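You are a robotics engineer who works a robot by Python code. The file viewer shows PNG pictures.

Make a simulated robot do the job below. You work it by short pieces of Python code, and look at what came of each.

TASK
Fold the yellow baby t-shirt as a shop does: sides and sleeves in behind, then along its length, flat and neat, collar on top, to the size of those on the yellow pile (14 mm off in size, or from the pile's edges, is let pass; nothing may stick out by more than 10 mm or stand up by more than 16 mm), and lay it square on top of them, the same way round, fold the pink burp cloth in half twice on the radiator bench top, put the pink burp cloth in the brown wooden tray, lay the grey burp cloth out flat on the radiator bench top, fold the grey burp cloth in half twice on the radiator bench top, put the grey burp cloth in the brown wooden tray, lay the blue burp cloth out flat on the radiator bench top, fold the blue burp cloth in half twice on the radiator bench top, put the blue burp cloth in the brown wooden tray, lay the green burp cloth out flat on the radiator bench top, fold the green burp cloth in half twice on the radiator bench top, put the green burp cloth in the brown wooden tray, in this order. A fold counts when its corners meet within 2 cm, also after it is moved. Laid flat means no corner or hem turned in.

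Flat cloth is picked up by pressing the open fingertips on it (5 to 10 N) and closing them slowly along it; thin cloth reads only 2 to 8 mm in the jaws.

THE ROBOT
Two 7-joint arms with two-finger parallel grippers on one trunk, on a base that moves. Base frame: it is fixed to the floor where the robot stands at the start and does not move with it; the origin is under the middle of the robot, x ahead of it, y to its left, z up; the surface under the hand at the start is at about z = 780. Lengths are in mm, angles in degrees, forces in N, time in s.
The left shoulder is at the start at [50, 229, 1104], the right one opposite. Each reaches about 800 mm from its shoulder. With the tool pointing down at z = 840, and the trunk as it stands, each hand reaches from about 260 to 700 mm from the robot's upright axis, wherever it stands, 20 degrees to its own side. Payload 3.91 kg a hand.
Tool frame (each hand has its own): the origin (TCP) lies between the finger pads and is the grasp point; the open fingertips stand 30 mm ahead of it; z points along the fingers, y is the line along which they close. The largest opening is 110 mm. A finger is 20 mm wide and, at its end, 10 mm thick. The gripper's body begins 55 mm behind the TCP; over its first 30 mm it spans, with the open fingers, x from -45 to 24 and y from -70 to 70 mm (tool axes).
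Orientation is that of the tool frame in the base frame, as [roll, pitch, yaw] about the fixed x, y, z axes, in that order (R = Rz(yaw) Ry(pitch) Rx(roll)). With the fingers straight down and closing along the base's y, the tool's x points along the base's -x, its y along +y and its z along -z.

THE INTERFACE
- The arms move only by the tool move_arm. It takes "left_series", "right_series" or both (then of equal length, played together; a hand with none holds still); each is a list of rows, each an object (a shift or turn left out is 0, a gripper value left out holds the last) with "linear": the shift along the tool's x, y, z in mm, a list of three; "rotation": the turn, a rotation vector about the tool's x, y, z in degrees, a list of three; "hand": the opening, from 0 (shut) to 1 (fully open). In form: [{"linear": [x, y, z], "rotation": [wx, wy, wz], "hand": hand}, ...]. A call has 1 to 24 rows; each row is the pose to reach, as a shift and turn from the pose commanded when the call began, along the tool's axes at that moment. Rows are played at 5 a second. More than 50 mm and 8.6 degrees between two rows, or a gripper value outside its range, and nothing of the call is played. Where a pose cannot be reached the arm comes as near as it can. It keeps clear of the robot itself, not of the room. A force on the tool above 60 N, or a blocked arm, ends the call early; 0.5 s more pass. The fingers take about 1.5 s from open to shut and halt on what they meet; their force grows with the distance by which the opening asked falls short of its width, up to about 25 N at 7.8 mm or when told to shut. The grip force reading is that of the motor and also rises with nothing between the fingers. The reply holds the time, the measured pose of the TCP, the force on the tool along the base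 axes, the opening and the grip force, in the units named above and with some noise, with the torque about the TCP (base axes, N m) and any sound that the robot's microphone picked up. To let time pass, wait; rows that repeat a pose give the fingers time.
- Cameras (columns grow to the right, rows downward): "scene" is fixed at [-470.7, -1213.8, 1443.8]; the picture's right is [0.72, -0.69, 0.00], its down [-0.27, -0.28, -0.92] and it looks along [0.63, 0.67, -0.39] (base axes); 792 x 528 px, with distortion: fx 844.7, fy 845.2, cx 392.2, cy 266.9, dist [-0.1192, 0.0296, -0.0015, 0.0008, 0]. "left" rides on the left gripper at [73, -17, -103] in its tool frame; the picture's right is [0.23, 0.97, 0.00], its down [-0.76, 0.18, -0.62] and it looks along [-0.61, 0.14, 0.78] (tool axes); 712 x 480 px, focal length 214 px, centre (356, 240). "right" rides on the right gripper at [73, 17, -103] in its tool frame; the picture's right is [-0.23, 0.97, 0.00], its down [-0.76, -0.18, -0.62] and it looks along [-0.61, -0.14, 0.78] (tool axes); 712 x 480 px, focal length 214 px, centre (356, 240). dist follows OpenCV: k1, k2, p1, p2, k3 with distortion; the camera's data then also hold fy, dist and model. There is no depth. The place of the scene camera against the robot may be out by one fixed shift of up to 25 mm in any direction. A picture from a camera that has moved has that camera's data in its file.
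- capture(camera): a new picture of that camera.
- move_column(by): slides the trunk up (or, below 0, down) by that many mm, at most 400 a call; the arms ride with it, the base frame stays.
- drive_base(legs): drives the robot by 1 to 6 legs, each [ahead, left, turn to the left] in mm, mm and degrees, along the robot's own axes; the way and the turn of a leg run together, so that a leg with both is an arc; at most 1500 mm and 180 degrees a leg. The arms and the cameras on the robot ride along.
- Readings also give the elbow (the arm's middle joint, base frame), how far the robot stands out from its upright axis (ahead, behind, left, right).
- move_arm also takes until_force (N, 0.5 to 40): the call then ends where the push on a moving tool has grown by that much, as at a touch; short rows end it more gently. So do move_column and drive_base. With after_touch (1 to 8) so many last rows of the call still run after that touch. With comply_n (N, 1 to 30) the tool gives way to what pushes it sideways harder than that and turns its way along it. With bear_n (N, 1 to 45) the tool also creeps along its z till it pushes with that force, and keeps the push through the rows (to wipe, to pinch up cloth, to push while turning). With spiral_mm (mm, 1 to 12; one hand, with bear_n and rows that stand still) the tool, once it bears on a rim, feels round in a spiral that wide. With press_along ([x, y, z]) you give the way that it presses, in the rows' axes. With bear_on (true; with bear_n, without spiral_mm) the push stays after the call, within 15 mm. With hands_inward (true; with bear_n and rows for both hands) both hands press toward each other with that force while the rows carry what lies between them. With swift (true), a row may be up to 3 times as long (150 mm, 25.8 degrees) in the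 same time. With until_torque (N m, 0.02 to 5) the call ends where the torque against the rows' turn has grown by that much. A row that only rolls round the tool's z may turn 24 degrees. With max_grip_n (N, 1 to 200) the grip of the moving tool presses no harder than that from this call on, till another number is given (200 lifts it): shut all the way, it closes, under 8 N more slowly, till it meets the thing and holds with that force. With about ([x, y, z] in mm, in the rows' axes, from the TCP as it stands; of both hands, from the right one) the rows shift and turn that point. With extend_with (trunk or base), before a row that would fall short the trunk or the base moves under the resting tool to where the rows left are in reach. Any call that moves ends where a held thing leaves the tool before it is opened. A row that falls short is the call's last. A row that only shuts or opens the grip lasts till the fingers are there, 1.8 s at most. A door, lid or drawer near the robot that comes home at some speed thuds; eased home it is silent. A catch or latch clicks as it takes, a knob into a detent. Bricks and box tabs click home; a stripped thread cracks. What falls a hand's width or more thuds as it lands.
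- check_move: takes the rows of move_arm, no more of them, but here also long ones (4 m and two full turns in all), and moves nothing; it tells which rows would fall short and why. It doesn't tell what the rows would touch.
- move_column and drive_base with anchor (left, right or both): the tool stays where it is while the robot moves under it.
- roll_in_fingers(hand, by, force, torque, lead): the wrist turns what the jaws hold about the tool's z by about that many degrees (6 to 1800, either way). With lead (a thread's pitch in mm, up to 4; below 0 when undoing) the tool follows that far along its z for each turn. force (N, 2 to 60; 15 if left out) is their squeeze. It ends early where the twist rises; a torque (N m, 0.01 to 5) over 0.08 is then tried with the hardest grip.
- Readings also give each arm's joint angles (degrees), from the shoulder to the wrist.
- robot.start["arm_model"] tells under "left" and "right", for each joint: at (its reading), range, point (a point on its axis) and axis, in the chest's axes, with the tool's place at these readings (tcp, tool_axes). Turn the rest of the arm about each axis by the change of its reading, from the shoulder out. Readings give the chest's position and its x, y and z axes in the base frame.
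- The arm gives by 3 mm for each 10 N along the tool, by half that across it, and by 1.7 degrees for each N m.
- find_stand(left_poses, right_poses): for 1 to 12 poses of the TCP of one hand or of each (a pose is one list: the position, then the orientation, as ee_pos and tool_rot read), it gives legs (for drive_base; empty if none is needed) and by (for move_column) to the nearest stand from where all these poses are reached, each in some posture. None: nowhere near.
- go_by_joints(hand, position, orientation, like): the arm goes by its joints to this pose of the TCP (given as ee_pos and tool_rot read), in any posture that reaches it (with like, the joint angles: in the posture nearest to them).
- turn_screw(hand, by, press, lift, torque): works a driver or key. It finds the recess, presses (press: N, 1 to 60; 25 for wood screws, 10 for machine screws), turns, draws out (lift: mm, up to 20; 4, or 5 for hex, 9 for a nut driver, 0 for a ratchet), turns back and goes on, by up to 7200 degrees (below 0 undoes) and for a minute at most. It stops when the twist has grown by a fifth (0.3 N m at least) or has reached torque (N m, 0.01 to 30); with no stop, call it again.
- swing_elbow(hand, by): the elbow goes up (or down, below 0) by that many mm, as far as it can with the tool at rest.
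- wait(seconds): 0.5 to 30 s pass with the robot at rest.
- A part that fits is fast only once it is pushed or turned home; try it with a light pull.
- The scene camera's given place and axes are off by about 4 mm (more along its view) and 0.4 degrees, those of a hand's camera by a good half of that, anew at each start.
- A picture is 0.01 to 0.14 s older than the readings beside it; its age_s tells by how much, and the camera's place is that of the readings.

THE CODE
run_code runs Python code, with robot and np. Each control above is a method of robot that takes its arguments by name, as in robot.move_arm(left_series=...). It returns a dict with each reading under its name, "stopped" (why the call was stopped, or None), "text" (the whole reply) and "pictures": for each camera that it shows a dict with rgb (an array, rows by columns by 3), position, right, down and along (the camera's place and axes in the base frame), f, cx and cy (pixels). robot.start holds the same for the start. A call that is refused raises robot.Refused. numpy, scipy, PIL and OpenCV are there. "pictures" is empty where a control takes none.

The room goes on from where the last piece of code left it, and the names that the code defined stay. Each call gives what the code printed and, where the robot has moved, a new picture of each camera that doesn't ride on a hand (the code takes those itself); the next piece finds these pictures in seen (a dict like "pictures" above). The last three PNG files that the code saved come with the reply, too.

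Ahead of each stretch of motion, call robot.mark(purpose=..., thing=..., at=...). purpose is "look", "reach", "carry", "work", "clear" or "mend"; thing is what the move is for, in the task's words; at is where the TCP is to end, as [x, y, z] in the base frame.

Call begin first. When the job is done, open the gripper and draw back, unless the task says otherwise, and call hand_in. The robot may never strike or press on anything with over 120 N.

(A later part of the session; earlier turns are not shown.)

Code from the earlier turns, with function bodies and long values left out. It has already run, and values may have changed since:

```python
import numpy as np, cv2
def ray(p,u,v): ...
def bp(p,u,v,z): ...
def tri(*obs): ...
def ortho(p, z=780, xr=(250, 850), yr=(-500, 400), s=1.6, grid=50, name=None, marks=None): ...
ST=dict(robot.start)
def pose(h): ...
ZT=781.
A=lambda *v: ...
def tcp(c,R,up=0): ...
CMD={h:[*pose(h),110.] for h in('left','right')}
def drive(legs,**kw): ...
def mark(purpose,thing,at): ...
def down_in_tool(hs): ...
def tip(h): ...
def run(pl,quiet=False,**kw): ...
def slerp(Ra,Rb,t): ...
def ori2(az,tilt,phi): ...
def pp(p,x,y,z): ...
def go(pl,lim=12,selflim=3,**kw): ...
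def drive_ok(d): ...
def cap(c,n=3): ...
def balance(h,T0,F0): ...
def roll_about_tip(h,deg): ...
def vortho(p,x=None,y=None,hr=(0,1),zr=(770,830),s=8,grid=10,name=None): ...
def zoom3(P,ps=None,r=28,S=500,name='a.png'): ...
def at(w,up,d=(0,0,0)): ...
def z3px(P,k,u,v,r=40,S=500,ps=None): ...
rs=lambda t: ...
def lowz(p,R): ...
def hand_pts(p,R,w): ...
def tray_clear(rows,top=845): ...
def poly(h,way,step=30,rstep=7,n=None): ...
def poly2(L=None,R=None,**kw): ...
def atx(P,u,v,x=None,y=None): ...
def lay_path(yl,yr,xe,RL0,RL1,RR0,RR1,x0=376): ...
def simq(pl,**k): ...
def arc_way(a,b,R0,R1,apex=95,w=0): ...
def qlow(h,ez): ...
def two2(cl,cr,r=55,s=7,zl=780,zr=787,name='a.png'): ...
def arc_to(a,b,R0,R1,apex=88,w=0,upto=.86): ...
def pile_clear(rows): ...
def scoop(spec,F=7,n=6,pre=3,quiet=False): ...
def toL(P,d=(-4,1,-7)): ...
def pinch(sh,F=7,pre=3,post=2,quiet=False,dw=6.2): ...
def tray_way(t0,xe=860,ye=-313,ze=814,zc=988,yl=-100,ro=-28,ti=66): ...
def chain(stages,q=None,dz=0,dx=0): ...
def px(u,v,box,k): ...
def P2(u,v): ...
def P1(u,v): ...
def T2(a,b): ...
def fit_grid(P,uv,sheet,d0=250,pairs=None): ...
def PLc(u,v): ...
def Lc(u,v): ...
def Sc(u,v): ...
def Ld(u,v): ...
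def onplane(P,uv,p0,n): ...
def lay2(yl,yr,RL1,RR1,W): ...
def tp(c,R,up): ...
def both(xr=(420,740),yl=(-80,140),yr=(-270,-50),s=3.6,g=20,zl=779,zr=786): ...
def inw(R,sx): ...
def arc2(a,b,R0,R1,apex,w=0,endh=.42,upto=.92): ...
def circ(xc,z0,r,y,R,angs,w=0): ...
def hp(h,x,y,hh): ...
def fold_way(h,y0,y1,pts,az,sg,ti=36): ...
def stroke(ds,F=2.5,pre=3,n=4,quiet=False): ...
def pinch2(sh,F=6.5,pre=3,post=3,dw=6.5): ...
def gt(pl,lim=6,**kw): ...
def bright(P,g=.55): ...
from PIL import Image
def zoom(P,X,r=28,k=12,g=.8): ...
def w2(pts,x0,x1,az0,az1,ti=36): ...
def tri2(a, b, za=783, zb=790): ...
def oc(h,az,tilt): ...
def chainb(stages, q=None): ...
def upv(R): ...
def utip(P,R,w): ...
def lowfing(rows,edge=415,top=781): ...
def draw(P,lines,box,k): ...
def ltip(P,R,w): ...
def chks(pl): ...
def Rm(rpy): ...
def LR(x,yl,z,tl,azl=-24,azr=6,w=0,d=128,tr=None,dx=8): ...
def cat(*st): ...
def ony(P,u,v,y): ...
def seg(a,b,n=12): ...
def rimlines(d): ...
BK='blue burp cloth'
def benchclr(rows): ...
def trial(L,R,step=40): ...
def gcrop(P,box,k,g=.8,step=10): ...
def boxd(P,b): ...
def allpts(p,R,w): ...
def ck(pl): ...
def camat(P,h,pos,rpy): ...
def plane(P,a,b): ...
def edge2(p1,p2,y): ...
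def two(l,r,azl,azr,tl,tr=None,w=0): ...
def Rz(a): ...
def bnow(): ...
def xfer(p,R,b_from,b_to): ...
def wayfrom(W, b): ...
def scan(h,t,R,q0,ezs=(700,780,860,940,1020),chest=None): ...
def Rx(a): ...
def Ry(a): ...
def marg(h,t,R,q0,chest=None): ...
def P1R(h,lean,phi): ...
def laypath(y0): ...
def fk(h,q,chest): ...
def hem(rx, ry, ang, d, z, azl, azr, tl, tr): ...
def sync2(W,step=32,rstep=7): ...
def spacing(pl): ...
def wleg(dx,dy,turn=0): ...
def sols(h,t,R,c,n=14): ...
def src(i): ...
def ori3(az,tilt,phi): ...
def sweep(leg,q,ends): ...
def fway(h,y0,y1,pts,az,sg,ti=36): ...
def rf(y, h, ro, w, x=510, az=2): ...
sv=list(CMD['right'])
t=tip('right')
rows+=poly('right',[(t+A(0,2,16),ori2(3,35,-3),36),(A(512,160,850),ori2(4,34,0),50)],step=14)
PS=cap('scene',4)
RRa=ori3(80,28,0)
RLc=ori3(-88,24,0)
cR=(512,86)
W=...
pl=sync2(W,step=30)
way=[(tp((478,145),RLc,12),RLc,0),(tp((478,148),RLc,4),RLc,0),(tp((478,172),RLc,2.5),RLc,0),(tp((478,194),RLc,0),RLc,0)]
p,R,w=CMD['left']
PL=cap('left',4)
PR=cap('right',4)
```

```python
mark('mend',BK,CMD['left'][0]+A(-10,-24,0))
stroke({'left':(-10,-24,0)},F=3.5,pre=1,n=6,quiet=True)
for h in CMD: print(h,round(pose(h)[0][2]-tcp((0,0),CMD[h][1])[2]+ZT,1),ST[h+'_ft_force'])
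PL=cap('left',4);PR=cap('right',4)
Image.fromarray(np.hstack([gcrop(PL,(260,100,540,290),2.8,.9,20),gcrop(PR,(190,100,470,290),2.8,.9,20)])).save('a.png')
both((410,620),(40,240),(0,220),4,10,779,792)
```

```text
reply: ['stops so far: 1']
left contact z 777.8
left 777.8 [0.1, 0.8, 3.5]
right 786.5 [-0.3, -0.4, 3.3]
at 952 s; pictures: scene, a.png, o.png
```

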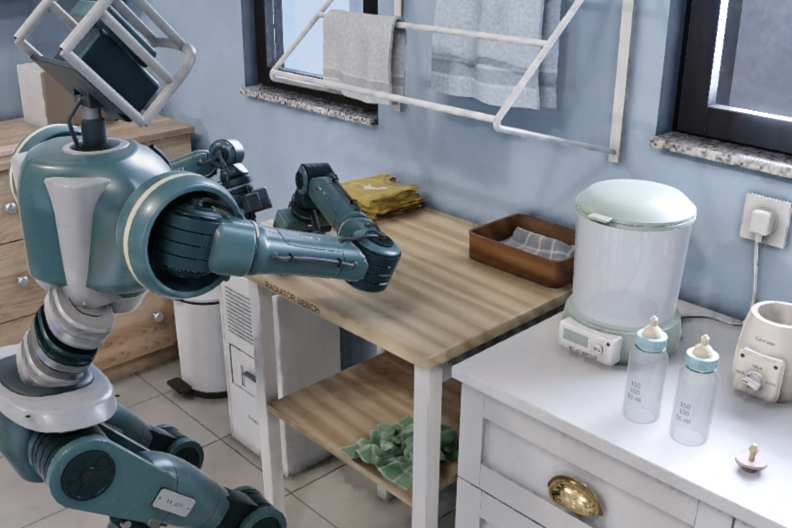

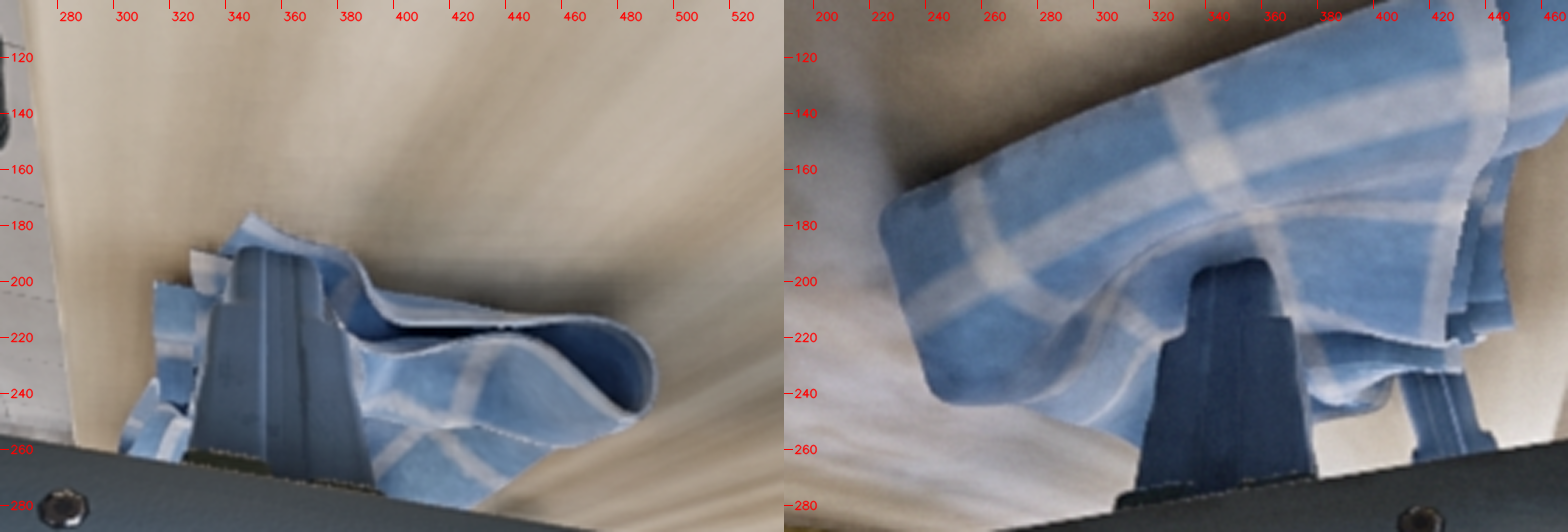

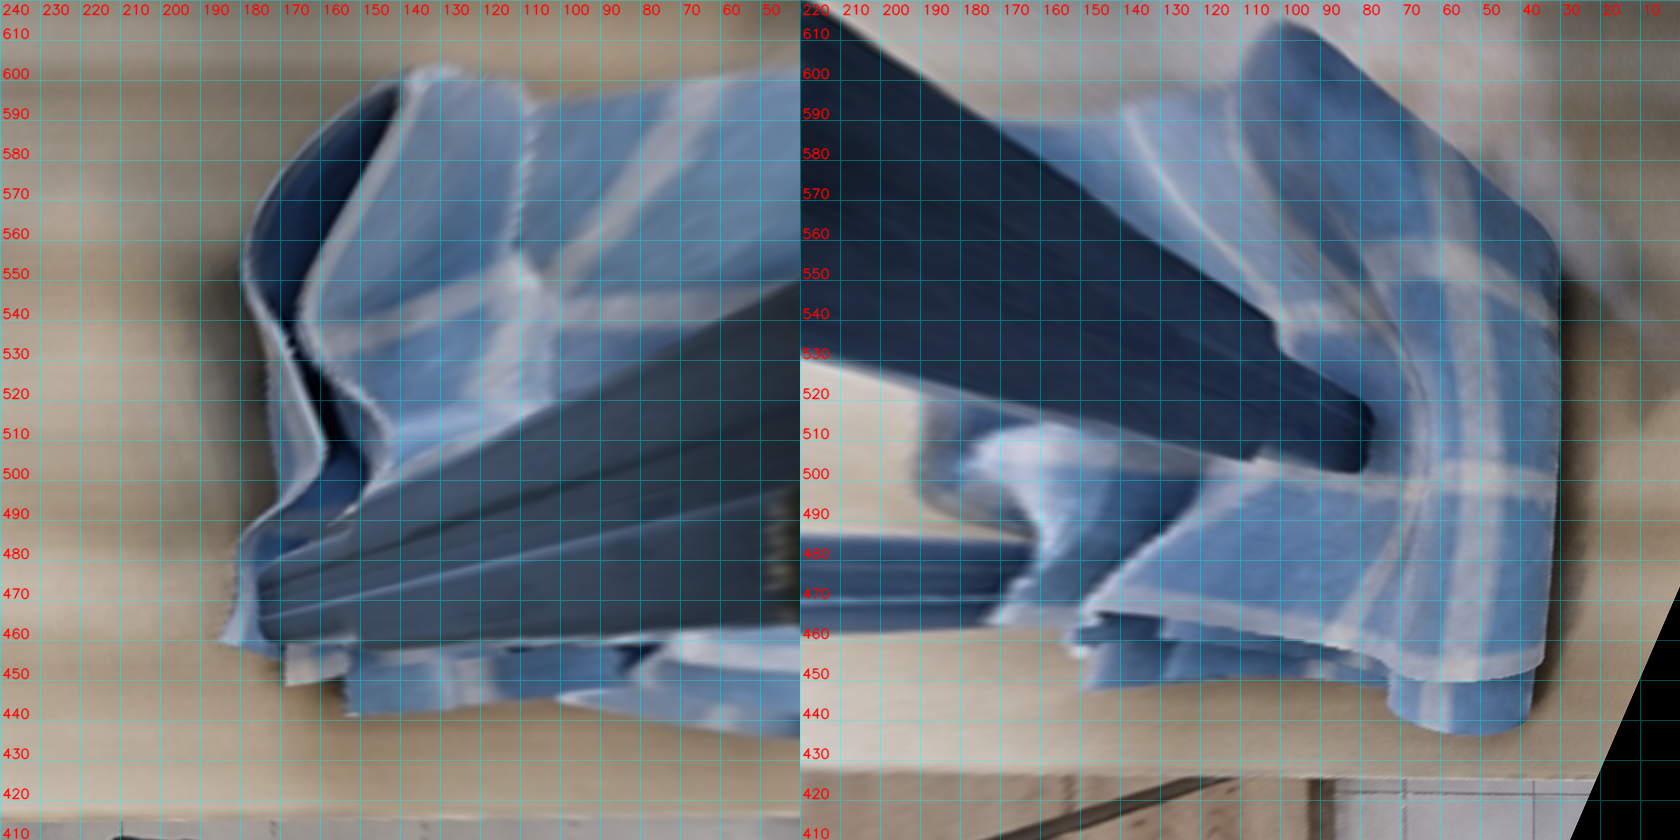

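```python
mark('mend',BK,CMD['left'][0]+A(9,25,0))
stroke({'left':(9,25,0)},F=3.5,pre=0,n=5,quiet=True)
tl,tr=tip('left'),tip('right')
RRh=oc('right',30,55)
W=dict(L=[(tl+A(0,3,16),RLc,0),(A(455,185,822),RLc,0)],R=[(tr+A(0,-2,20),RRa,0),(A(490,70,840),slerp(RRa,RRh,.3),14)])
mark('mend',BK,W['L'][-1][0]-30*RLc[:,2]);go(sync2(W,step=20),selflim=12,quiet=True)
PL=cap('left',4);PR=cap('right',4);PS=cap('scene',4)
Image.fromarray(np.hstack([gcrop(PL,(260,90,540,290),2.8,.9,20),gcrop(PR,(190,90,470,290),2.8,.9,20)])).save('a.png')
both((410,620),(40,240),(0,220),4,10,779,792);print(PL['position'],PR['position'])
Image.fromarray(zoom(PS,(490,90,790),50,10)).save('s.png')
```

```text
reply: ['stops so far: 1']
left contact z 777.2
{'left': (110, 'wrist', 'lstrut'), 'right': (100, 'wrist', 'bar'), 'self': (71, 'fing', 'fing')}
  reply: ['stops so far: 1']
[434.3745 302.8915 915.39  ] [439.15008 -49.99972 911.62796]
at 954 s; pictures: scene, a.png, o.png, s.png
```

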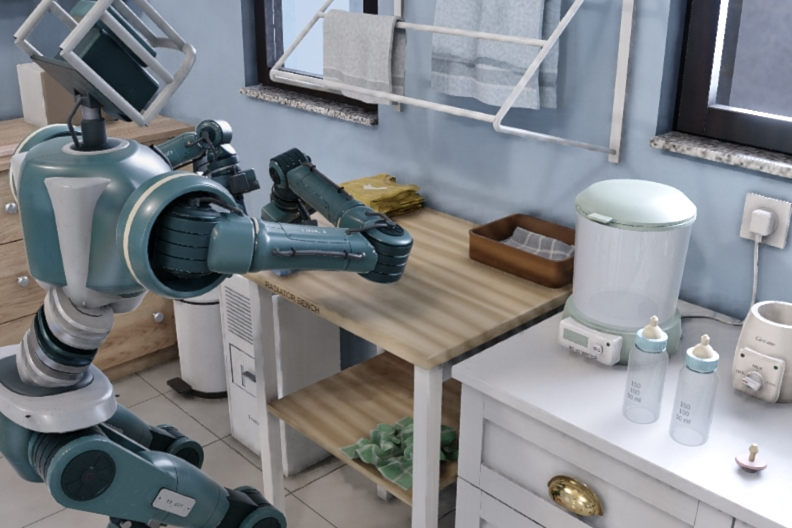

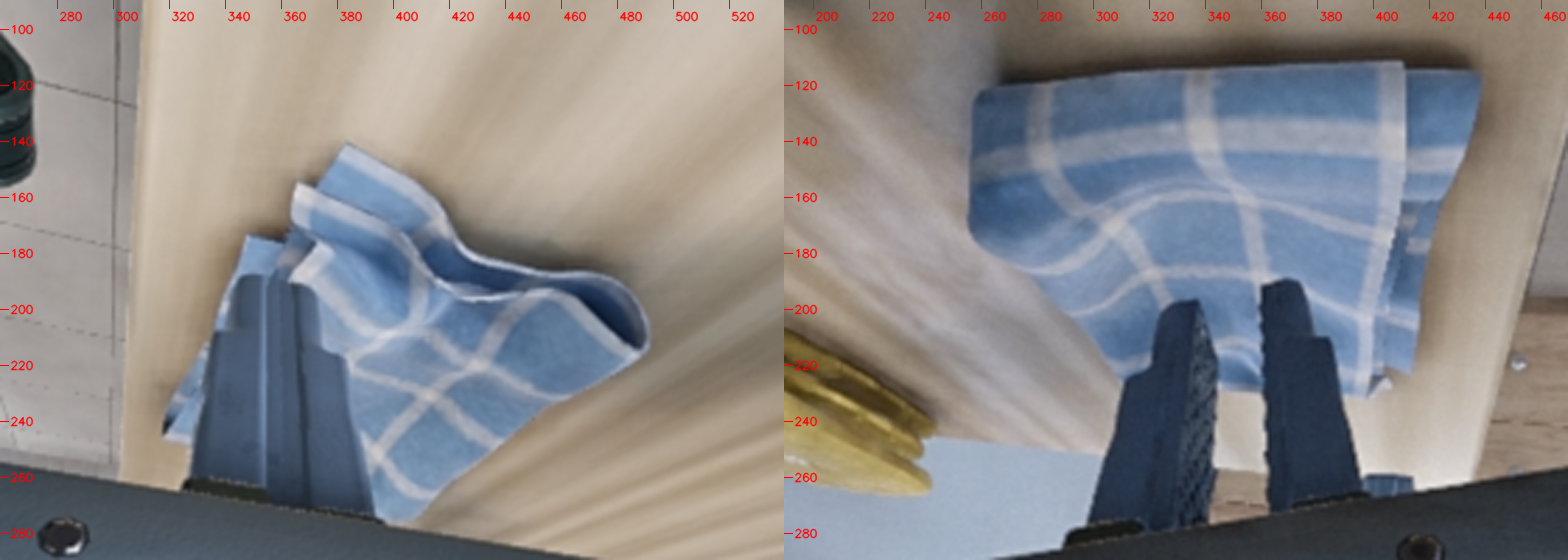

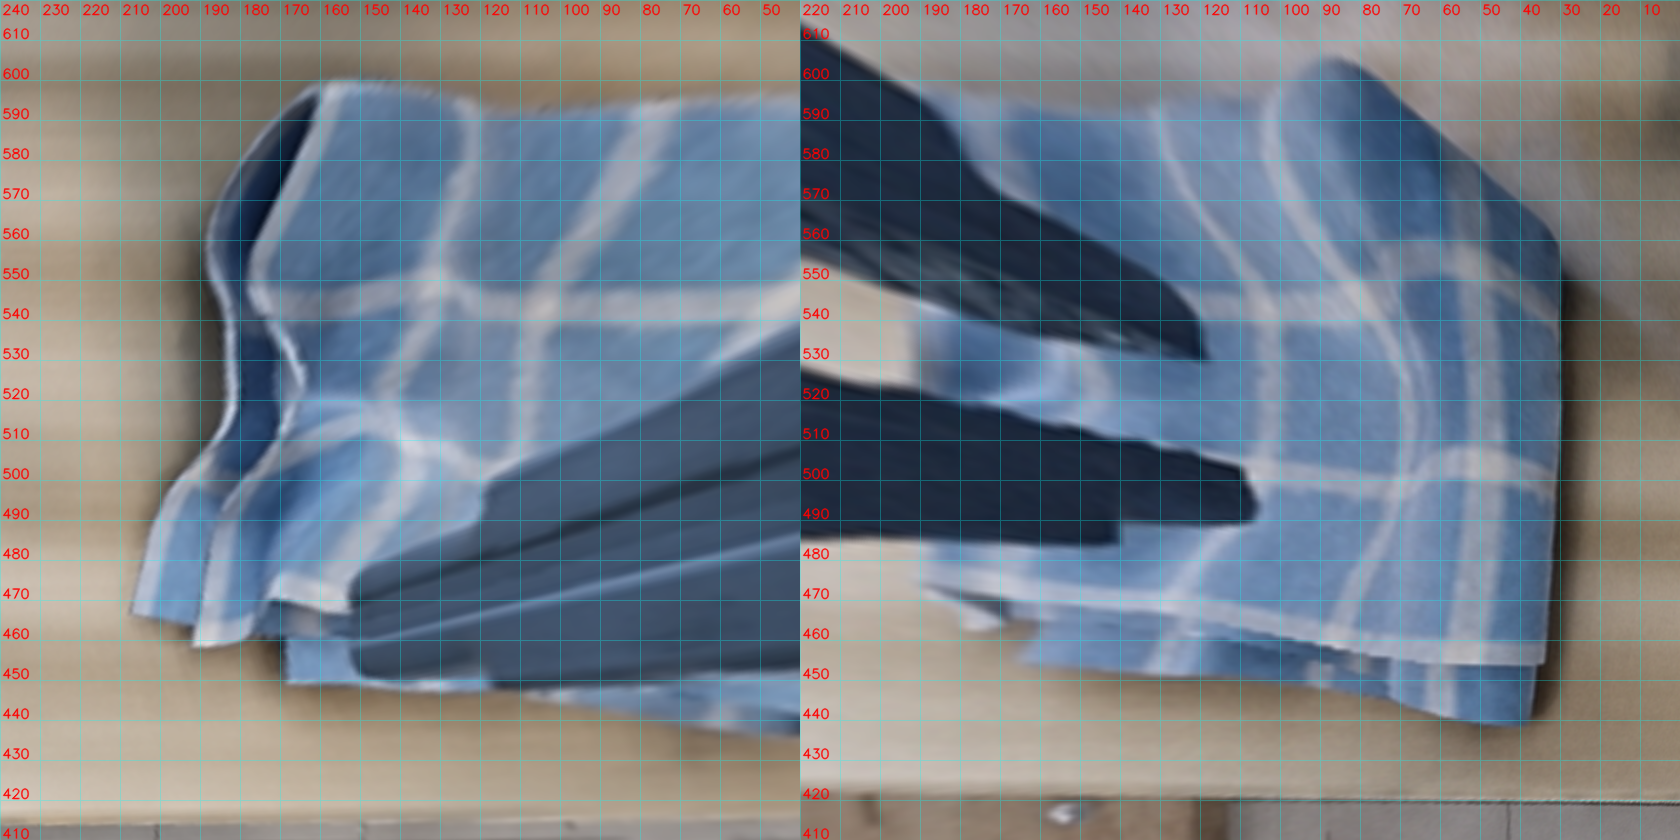

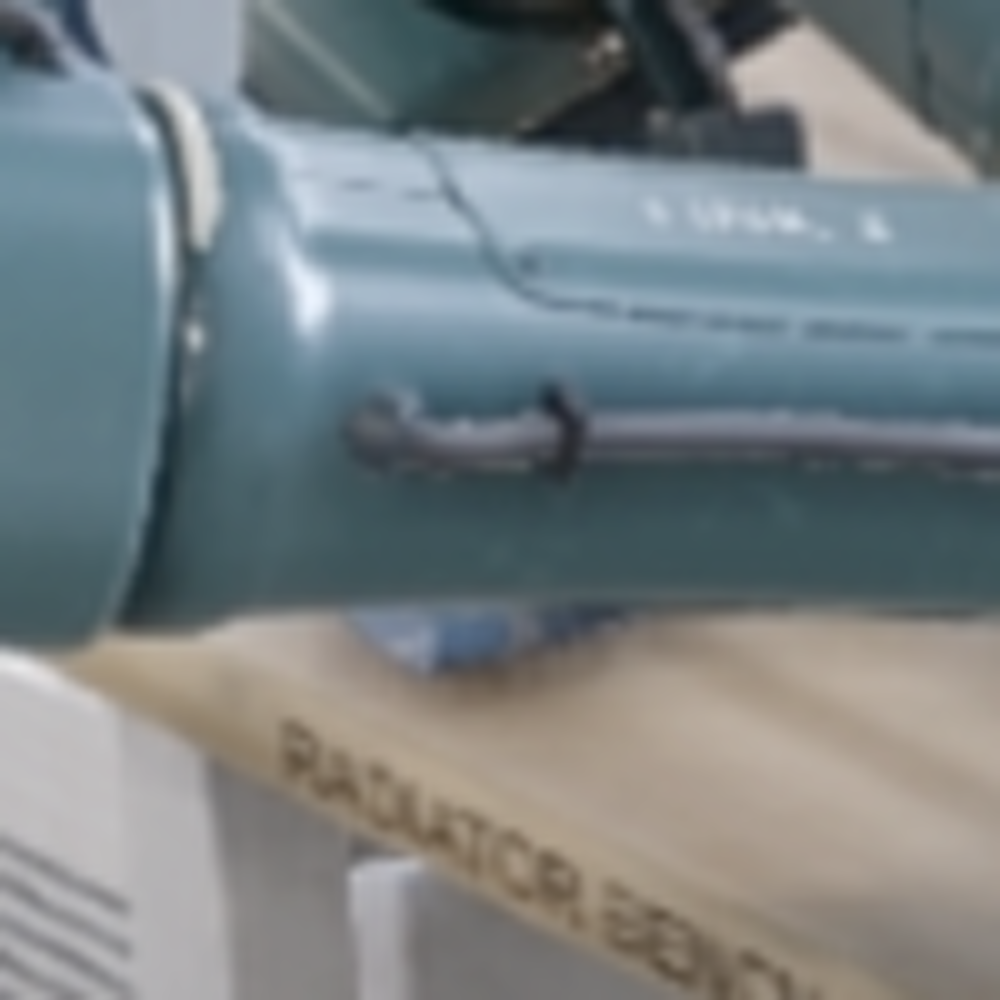

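```python
mark('mend',BK,CMD['right'][0]+A(-130,39,0))
r=drive([[-130,39,0]],anchor='left')
RRh=oc('right',10,70)
def lfo(P,R,w): return np.asarray(P,float)+upv(R)*(w/2+10)    # tip centre for the lower finger's outer (bottom) edge at P
W=dict(L=[(A(450,180,816),RLc,0),(tp((446,166),RLc,20),RLc,0)],R=[(A(385,85,838),slerp(CMD['right'][1],RRh,.55),30),(lfo((414,55,796),RRh,40),RRh,40)])
pl=sync2(W,step=25);w,q=simq(pl);print(w,{h:q[h].round().astype(int).tolist() for h in pl},ck(pl),[benchclr(pl[h]) for h in pl])
```

```text
t 958.0 stopped None base [-84.3, 46.5, 0.3] chest [-85.2, 48.6, 1023.4]
  left [455.6, 196.0, 848.4] [179.9, 23.4, 91.8] F [0.0, -0.4, 0.1] w 0.0 g 19.8 elb [216.1, 425.1, 918.1] q [64, 31, -48, 81, -100, 97, 133] err [0. 0. 0.]
  right [351.1, 95.6, 859.1] [-160.7, 24.3, -84.6] F [-0.3, -0.6, -0.6] w 13.5 g 0.0 elb [254.0, -273.9, 955.0] q [76, 21, -75, 110, 65, -77, -6] err [0. 0. 0.]
{'left': (115, 'wrist', 'lstrut', 0), 'lefterr': 0, 'right': (248, 'body', 'bar', 0), 'righterr': 0, 'self': (69, 'fing', 'fing', 7)} {'left': [62, 29, -49, 84, -101, 94, 136], 'right': [76, 22, -101, 118, 0, -87, 7]} every row is in reach [(17.2, 'top', 7), (13.0, 'top', 7)]
at 958 s; pictures: scene
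```

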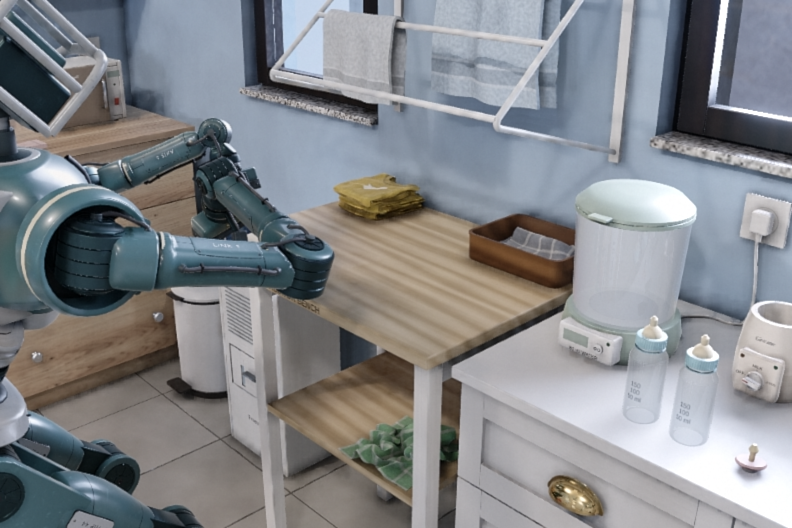

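```python
mark('mend',BK,pl['right'][-1][0]);go(pl,selflim=15)
PL0,PR0=PL,PR
PL=cap('left',4);PR=cap('right',4);PS=cap('scene',4)
Image.fromarray(np.hstack([gcrop(PL,(290,110,450,270),5,.9),gcrop(PR,(300,110,460,270),5,.9)])).save('a.png')
both((410,540),(100,240),(0,140),6,10,779,788);print(PL['position'],PR['position'])
```

```text
{'left': (115, 'wrist', 'lstrut'), 'right': (248, 'body', 'bar'), 'self': (69, 'fing', 'fing')}
  reply: ['stops so far: 1']
t 960.1 stopped None base [-84.4, 46.5, 0.3] chest [-85.2, 48.5, 1022.9]
  left [445.5, 169.9, 831.5] [179.9, 24.1, 91.9] F [0.0, -0.1, 0.1] w 0.0 g 19.7 elb [215.1, 417.0, 906.1] q [62, 29, -49, 84, -101, 94, 136] err [-0.3 -1.  -0.2]
  right [396.4, 51.3, 834.3] [-110.0, -0.2, -80.0] F [-0.5, -0.9, 0.9] w 40.5 g 0.1 elb [252.1, -273.9, 950.1] q [76, 21, -102, 118, 0, -87, 8] err [ 0.1 -0.6 -0.2]
[(132, 'wrist', 'lstrut'), (296, 'body', 'bar')] (69, 'fing', 'fing')
[425.676 277.01  897.899] [307.57828 -37.43856 851.13408]
at 960 s; pictures: scene, a.png, o.png
```

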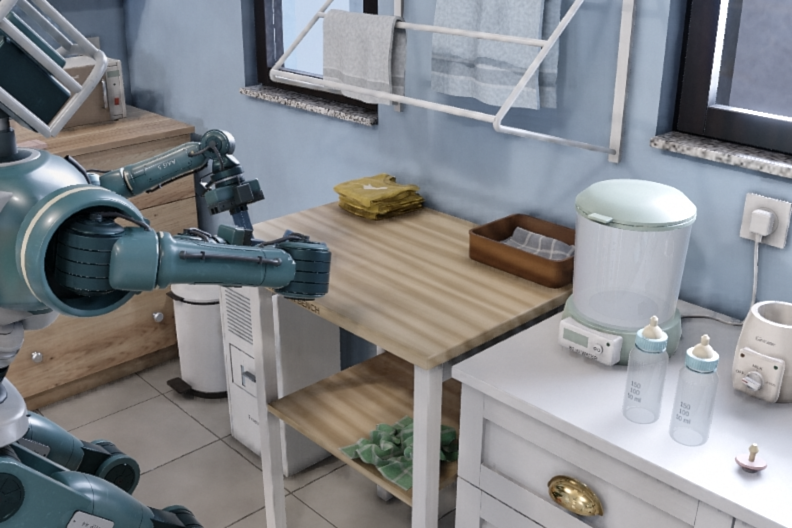

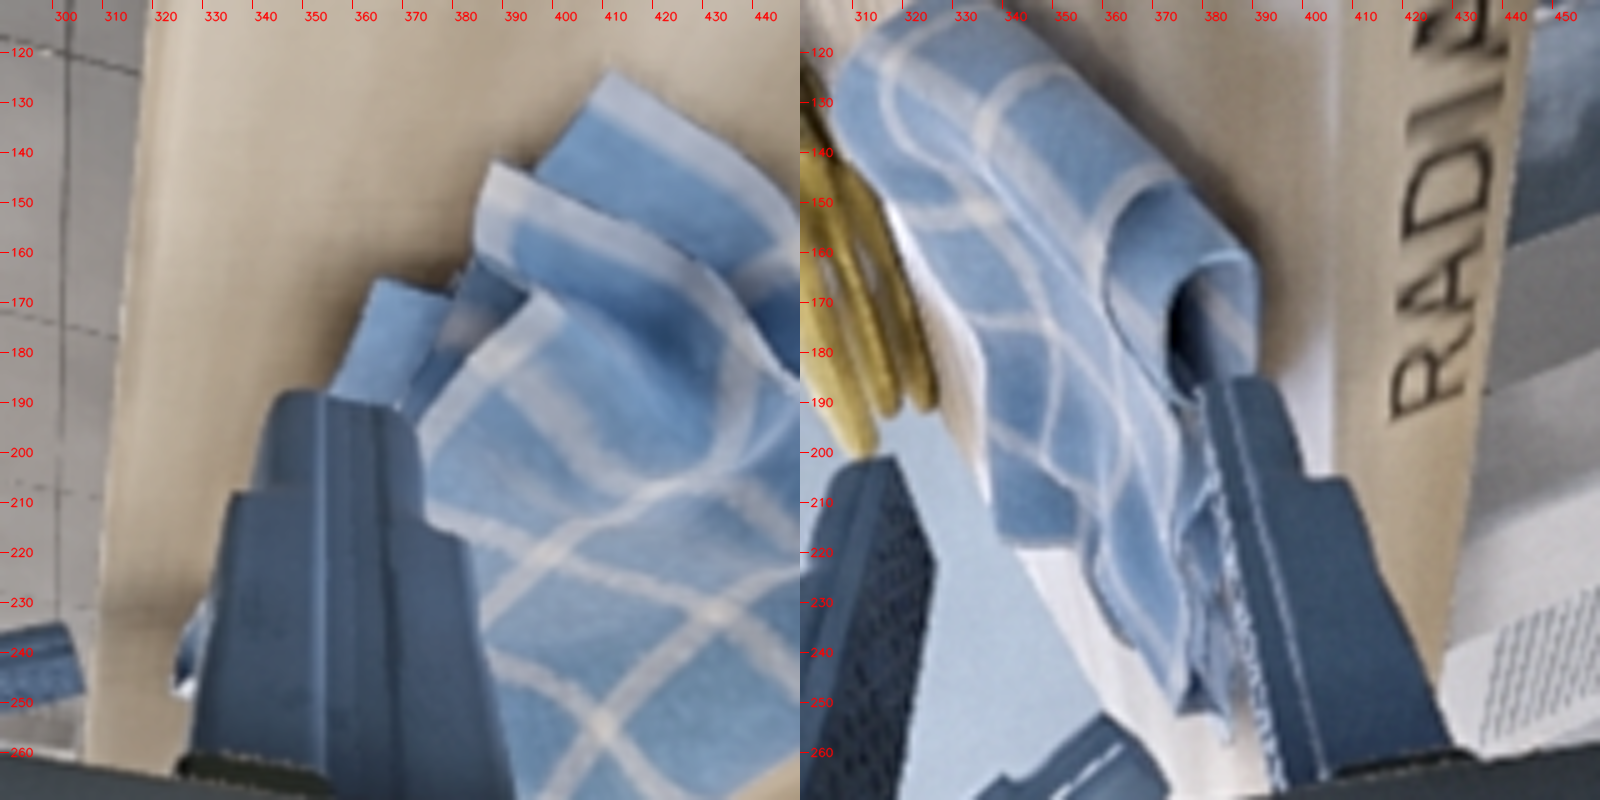

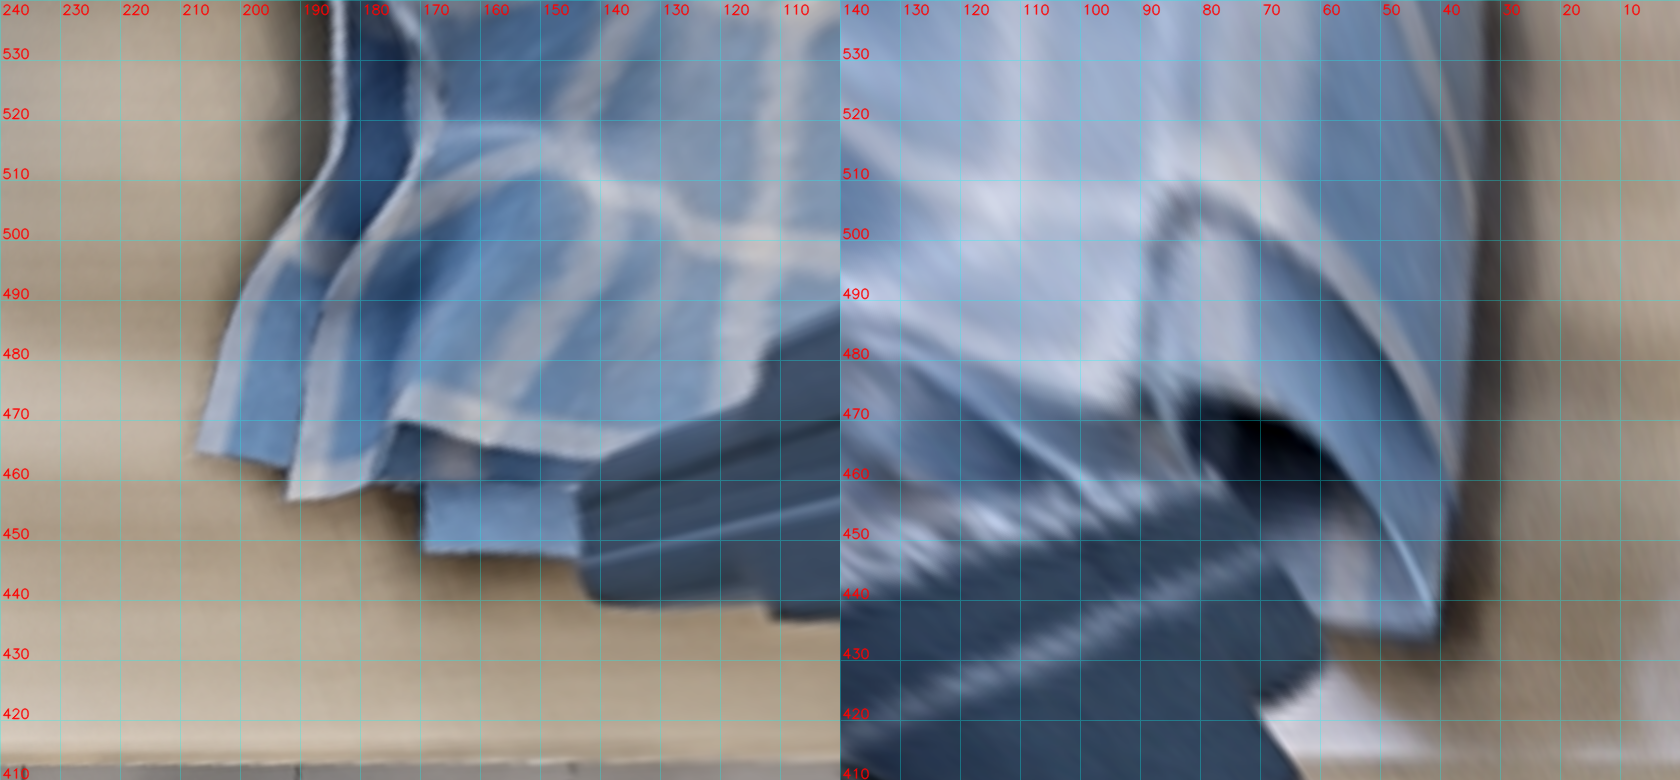

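```python
def atx(P,u,v,x): o,d=ray(P,u,v);return (o+d*(x-o[0])/d[0]).round(1)
for nm,uv in dict(floor=(391,180),floor2=(391,166),apex=(386,160.5),up1=(378,164),top=(373.5,174),top2=(375,186),top3=(378,191)).items(): print(nm,[atx(PR,*uv,x).tolist() for x in(434,440,446)])
print('edge',[atx(PR,407,150,x).tolist() for x in(416,420,424)])
print('loop front, 2 views',tri((PR,386,160.5),(PR0,434,113)),tri((PR,374,174),(PR0,424,146)))
p,R=pose('right');t=p+30*R[:,2];print('finger bottom',(t-upv(R)*30).round(1),'top',(t-upv(R)*20).round(1))
print('left view of finger and loop',bp(PL,305,242,800).round(),bp(PL,325,245,795).round())
```

```text
floor [[434.0, 54.9, 788.8], [440.0, 59.3, 785.8], [446.0, 63.6, 782.9]]
floor2 [[434.0, 43.6, 788.2], [440.0, 47.4, 785.2], [446.0, 51.3, 782.3]]
apex [[434.0, 38.1, 791.8], [440.0, 41.7, 789.0], [446.0, 45.3, 786.2]]
up1 [[434.0, 38.6, 798.0], [440.0, 42.2, 795.4], [446.0, 45.8, 792.9]]
top [[434.0, 44.7, 802.1], [440.0, 48.6, 799.8], [446.0, 52.5, 797.4]]
top2 [[434.0, 54.8, 802.0], [440.0, 59.2, 799.7], [446.0, 63.6, 797.4]]
top3 [[434.0, 60.1, 800.1], [440.0, 64.7, 797.7], [446.0, 69.4, 795.3]]
edge [[416.0, 25.6, 786.2], [420.0, 27.9, 783.8], [424.0, 30.3, 781.4]]
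loop front, 2 views (array([441. ,  41. , 787.9]), [1.4, 1.4]) (array([445.8,  53.2, 797.5]), [0.7, 0.7])
finger bottom [414.1  54.3 795.8] top [417.4  54.9 805.2]
left view of finger and loop [413.  69. 800.] [434.  61. 795.]
at 960 s; pictures: none, as the robot has not moved
```

```python
cL=(445,163)
mark('mend',BK,tcp(cL,RLc,-3))
go({'left':poly('left',[(tp(cL,RLc,0),RLc,0)],step=8)},selflim=15,quiet=True)
p,R,w=CMD['left'];run({'left':[(p,R,w)]*4},bear_n=4,press_along=down_in_tool(['left']),bear_on=True,quiet=True)
Ra=oc('right',6,63);Rb=oc('right',0,68)
way=[(lfo((428,55,787.5),Ra,40),Ra,40),(lfo((444,55.5,787),Ra,40),Ra,40),(lfo((456,56,787.5),oc('right',3,65),40),oc('right',3,65),40)]
pl={'right':poly('right',way,step=7)};print(benchclr(pl['right']))
mark('mend',BK,pl['right'][-1][0]);go(pl,selflim=15)
print(round(pose('left')[0][2]-tcp((0,0),CMD['left'][1])[2]+ZT,1))
PL=cap('left',4);PR=cap('right',4)
Image.fromarray(np.hstack([gcrop(PL,(290,130,450,290),5,.9),gcrop(PR,(300,110,460,270),5,.9)])).save('a.png')
```

```text
{'left': (135, 'wrist', 'lstrut'), 'self': (68, 'fing', 'fing')}
  reply: ['stops so far: 1']
  reply: ['stops so far: 1']
(4.0, 'top', 4)
{'right': (262, 'body', 'bar'), 'self': (54, 'body', 'body')}
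  reply: ['stops so far: 1']
t 963.9 stopped None base [-84.4, 46.5, 0.3] chest [-85.5, 48.4, 1022.9]
  left [444.7, 167.6, 806.8] [179.8, 24.2, 91.9] F [-0.5, 0.0, 3.8] w 0.0 g 19.7 elb [210.0, 417.0, 895.2] q [60, 29, -50, 84, -102, 91, 135] err [ 0.   0.  -0.1]
  right [441.4, 55.3, 828.2] [-115.0, -0.1, -86.8] F [-0.3, -1.0, 0.7] w 40.5 g 0.0 elb [258.2, -252.0, 948.9] q [76, 17, -97, 107, 9, -86, 5] err [-0.1  0.1  0.8]
[(150, 'wrist', 'lstrut'), (262, 'body', 'bar')] (53, 'body', 'body')
776.2
at 964 s; pictures: scene, a.png
```

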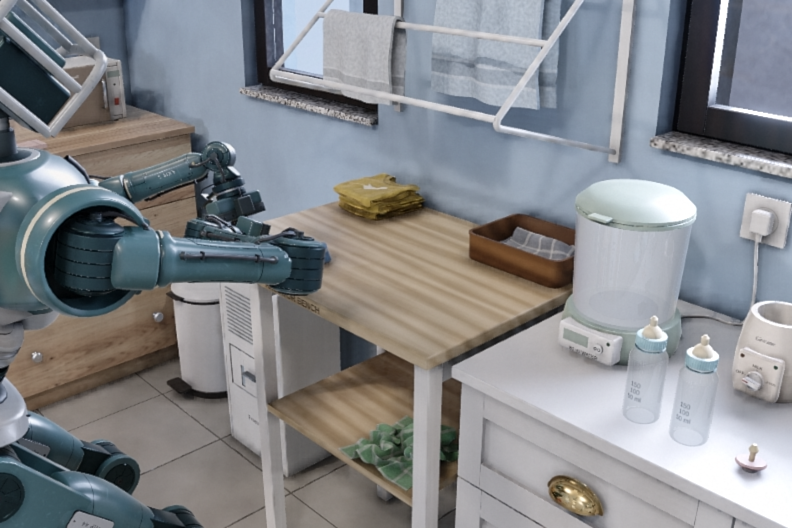

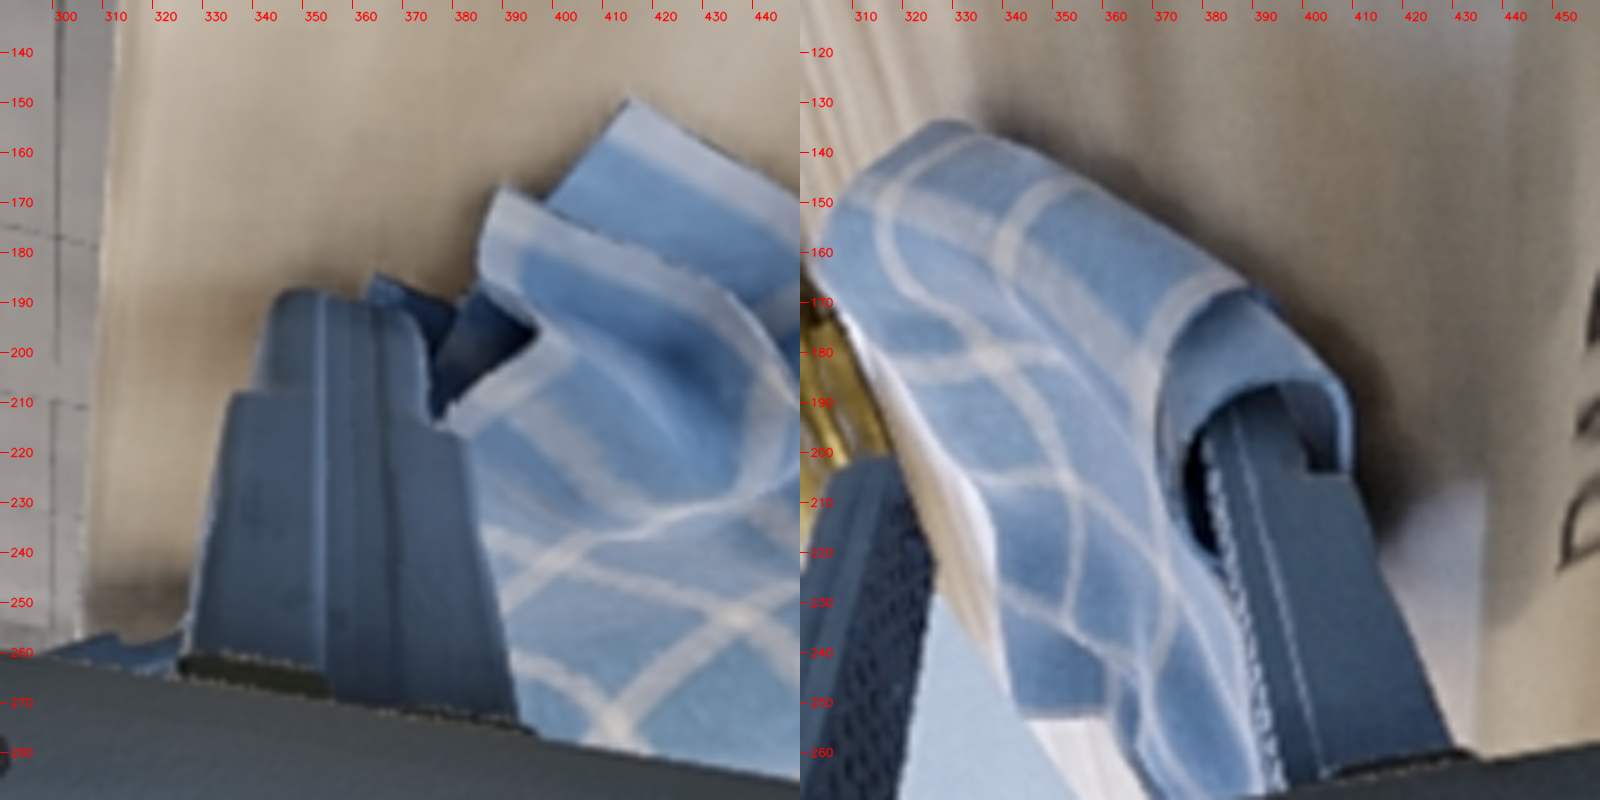

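```python
Rb=oc('right',-2,76)
way=[(lfo((466,56.5,787),oc('right',0,73),40),oc('right',0,73),40),(lfo((474,56,787),Rb,40),Rb,40)]
pl={'right':poly('right',way,step=6,rstep=4)};print(benchclr(pl['right']))
mark('mend',BK,pl['right'][-1][0]+A(0,-10,0));go(pl,selflim=15,quiet=True)
PR=cap('right',3);a=gcrop(PR,(300,110,460,270),5,.9);print(ST['right_ft_force'])
pl={'right':poly('right',[(lfo((475,46,787),Rb,40),Rb,40)],step=4)};go(pl,selflim=15)
PL=cap('left',4);PR=cap('right',4)
Image.fromarray(np.hstack([a,gcrop(PR,(300,110,460,270),5,.9)])).save('a.png')
Image.fromarray(np.hstack([gcrop(PL,(320,130,480,290),5,.9),ortho(PL,779,(420,580),(110,230),5,10)])).save('b.png')
```

```text
(4.0, 'top', 2)
{'right': (267, 'body', 'bar'), 'self': (46, 'body', 'body')}
  reply: ['stops so far: 1']
[-0.6, -0.9, 1.1]
{'right': (275, 'body', 'bar'), 'self': (50, 'body', 'body')}
  reply: ['stops so far: 1']
t 965.9 stopped None base [-84.4, 46.5, 0.3] chest [-85.5, 48.4, 1023.1]
  left [444.7, 167.6, 806.8] [179.8, 24.2, 91.9] F [-0.6, -0.4, 4.0] w 0.0 g 19.6 elb [210.0, 417.0, 895.2] q [60, 29, -50, 84, -102, 91, 135] err [ 0.   0.  -0.1]
  right [452.9, 46.4, 824.2] [-104.1, 0.0, -92.0] F [-0.6, -0.7, 1.3] w 40.5 g 0.1 elb [258.0, -239.8, 937.9] q [75, 15, -102, 103, -4, -90, 12] err [-0.3 -0.4  0.8]
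[(150, 'wrist', 'lstrut'), (274, 'body', 'bar')] (55, 'body', 'body')
at 966 s; pictures: scene, a.png, b.png
```

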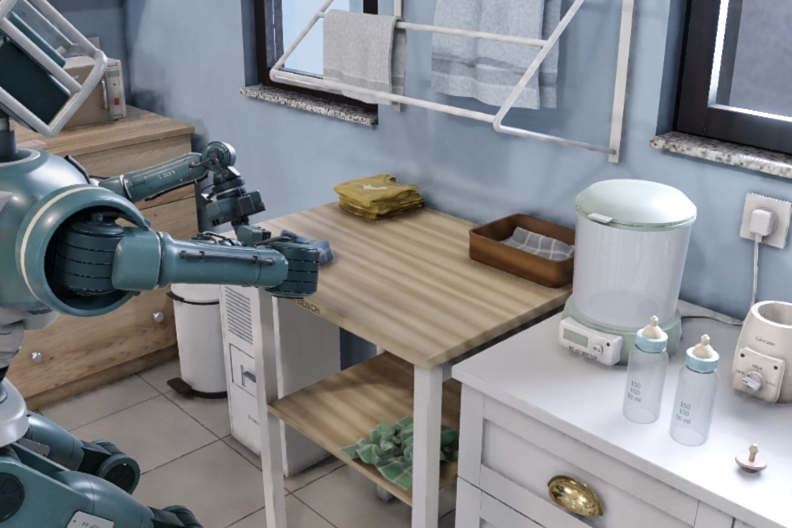

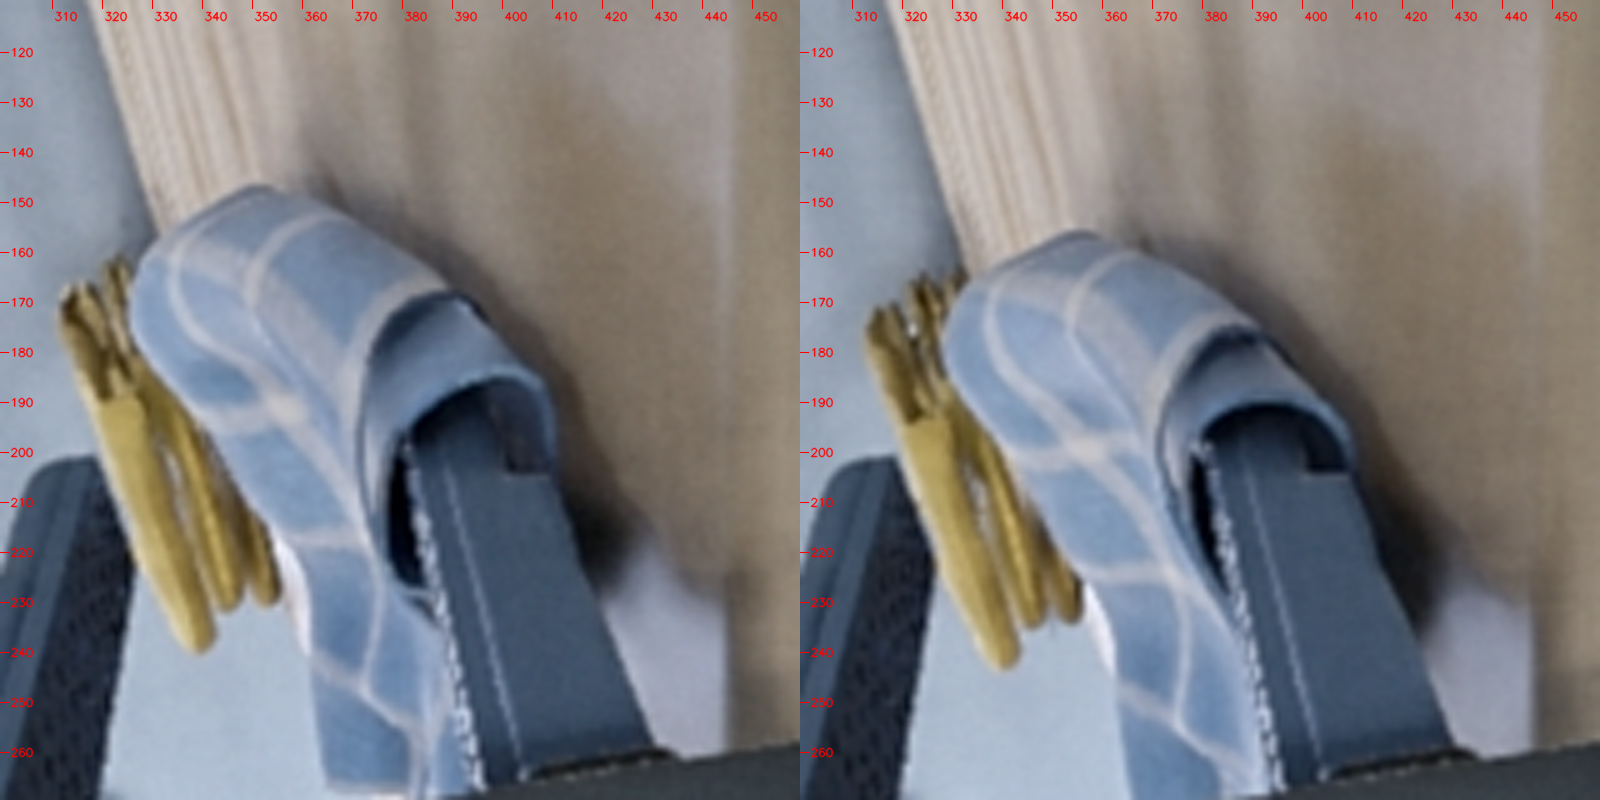

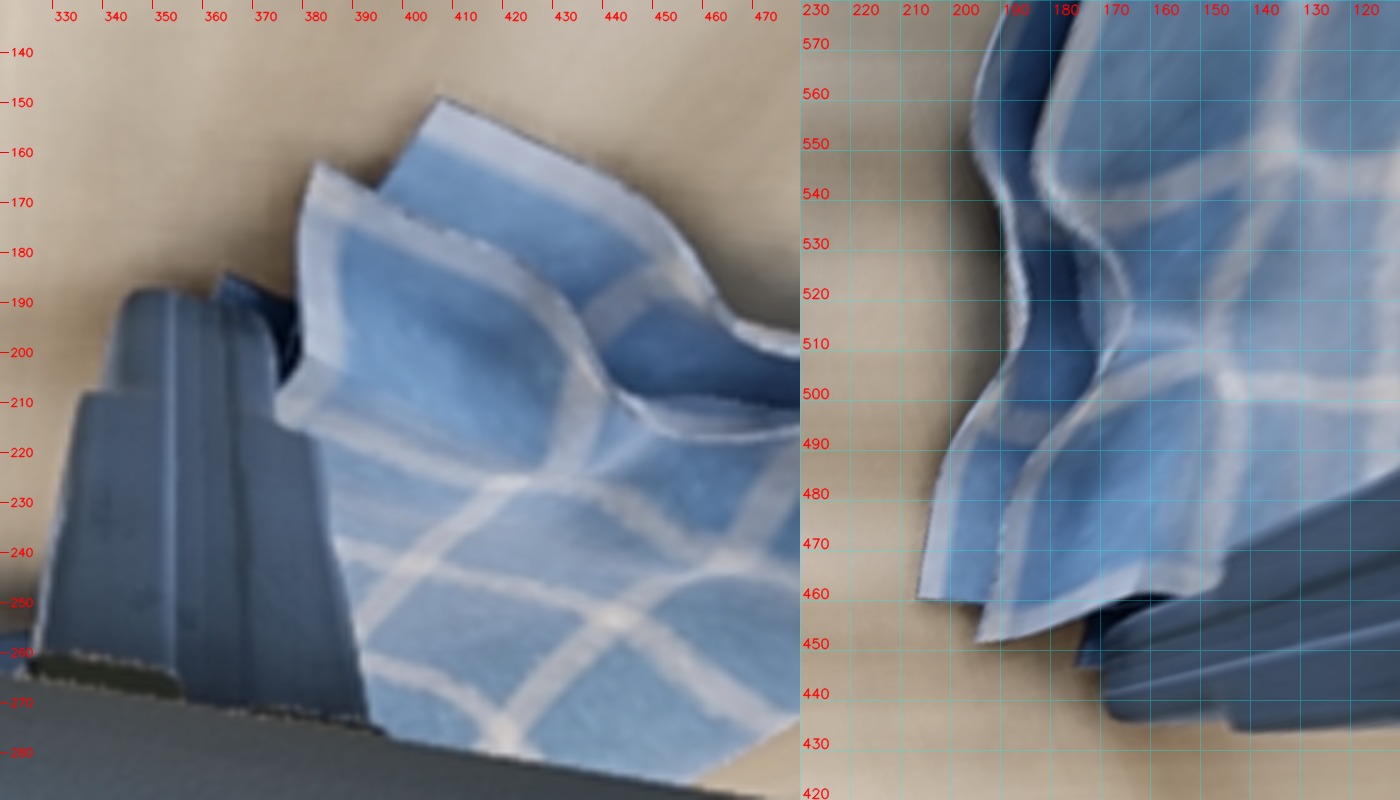

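```python
pl={'right':poly('right',[(lfo((475,34,788),Rb,40),Rb,40)],step=4)}
mark('mend',BK,pl['right'][-1][0]);go(pl,selflim=15)
PL=cap('left',4);PR=cap('right',4)
Image.fromarray(np.hstack([gcrop(PR,(300,110,460,270),5,.9),gcrop(PL,(320,130,480,290),5,.9),ortho(PL,779,(420,580),(110,230),5,10)])).save('b.png')
```

```text
{'right': (274, 'body', 'bar'), 'self': (59, 'body', 'body')}
  reply: ['stops so far: 1']
t 967.0 stopped None base [-84.4, 46.5, 0.3] chest [-85.5, 48.5, 1023.1]
  left [444.8, 166.8, 806.7] [179.7, 24.4, 91.8] F [0.0, -2.6, 3.3] w 0.0 g 19.9 elb [210.0, 417.0, 895.2] q [60, 29, -50, 84, -102, 91, 135] err [ 0.1 -0.8 -0.2]
  right [452.9, 36.2, 824.5] [-104.2, 0.2, -91.8] F [-0.6, 2.2, 1.2] w 40.5 g 0.1 elb [256.0, -251.1, 939.0] q [75, 17, -102, 104, -4, -90, 12] err [-0.3  1.4  0.1]
[(150, 'wrist', 'lstrut'), (274, 'body', 'bar')] (66, 'body', 'body')
at 967 s; pictures: scene
```

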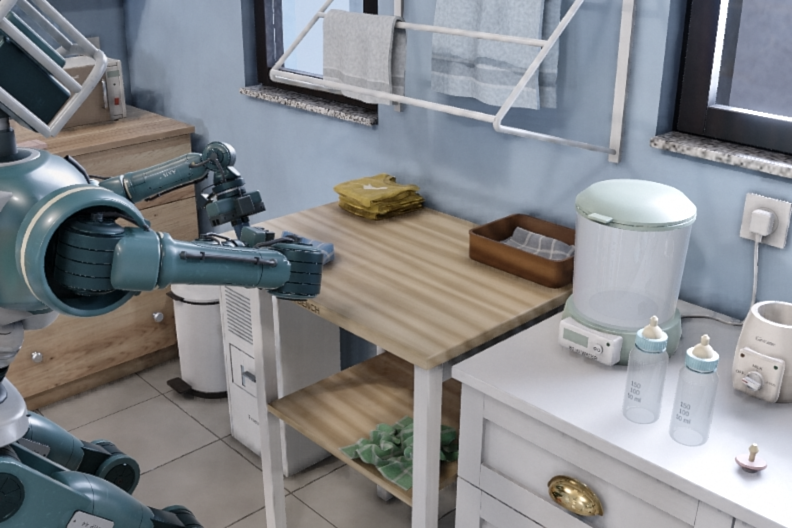

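```python
Image.fromarray(np.hstack([gcrop(PR,(300,110,460,270),5,.9),gcrop(PL,(320,130,480,290),5,.9)])).save('a.png')
ortho(PL,779,(420,600),(90,230),5,10,'o.png');
```

```text
at 967 s; pictures: a.png, o.png
```

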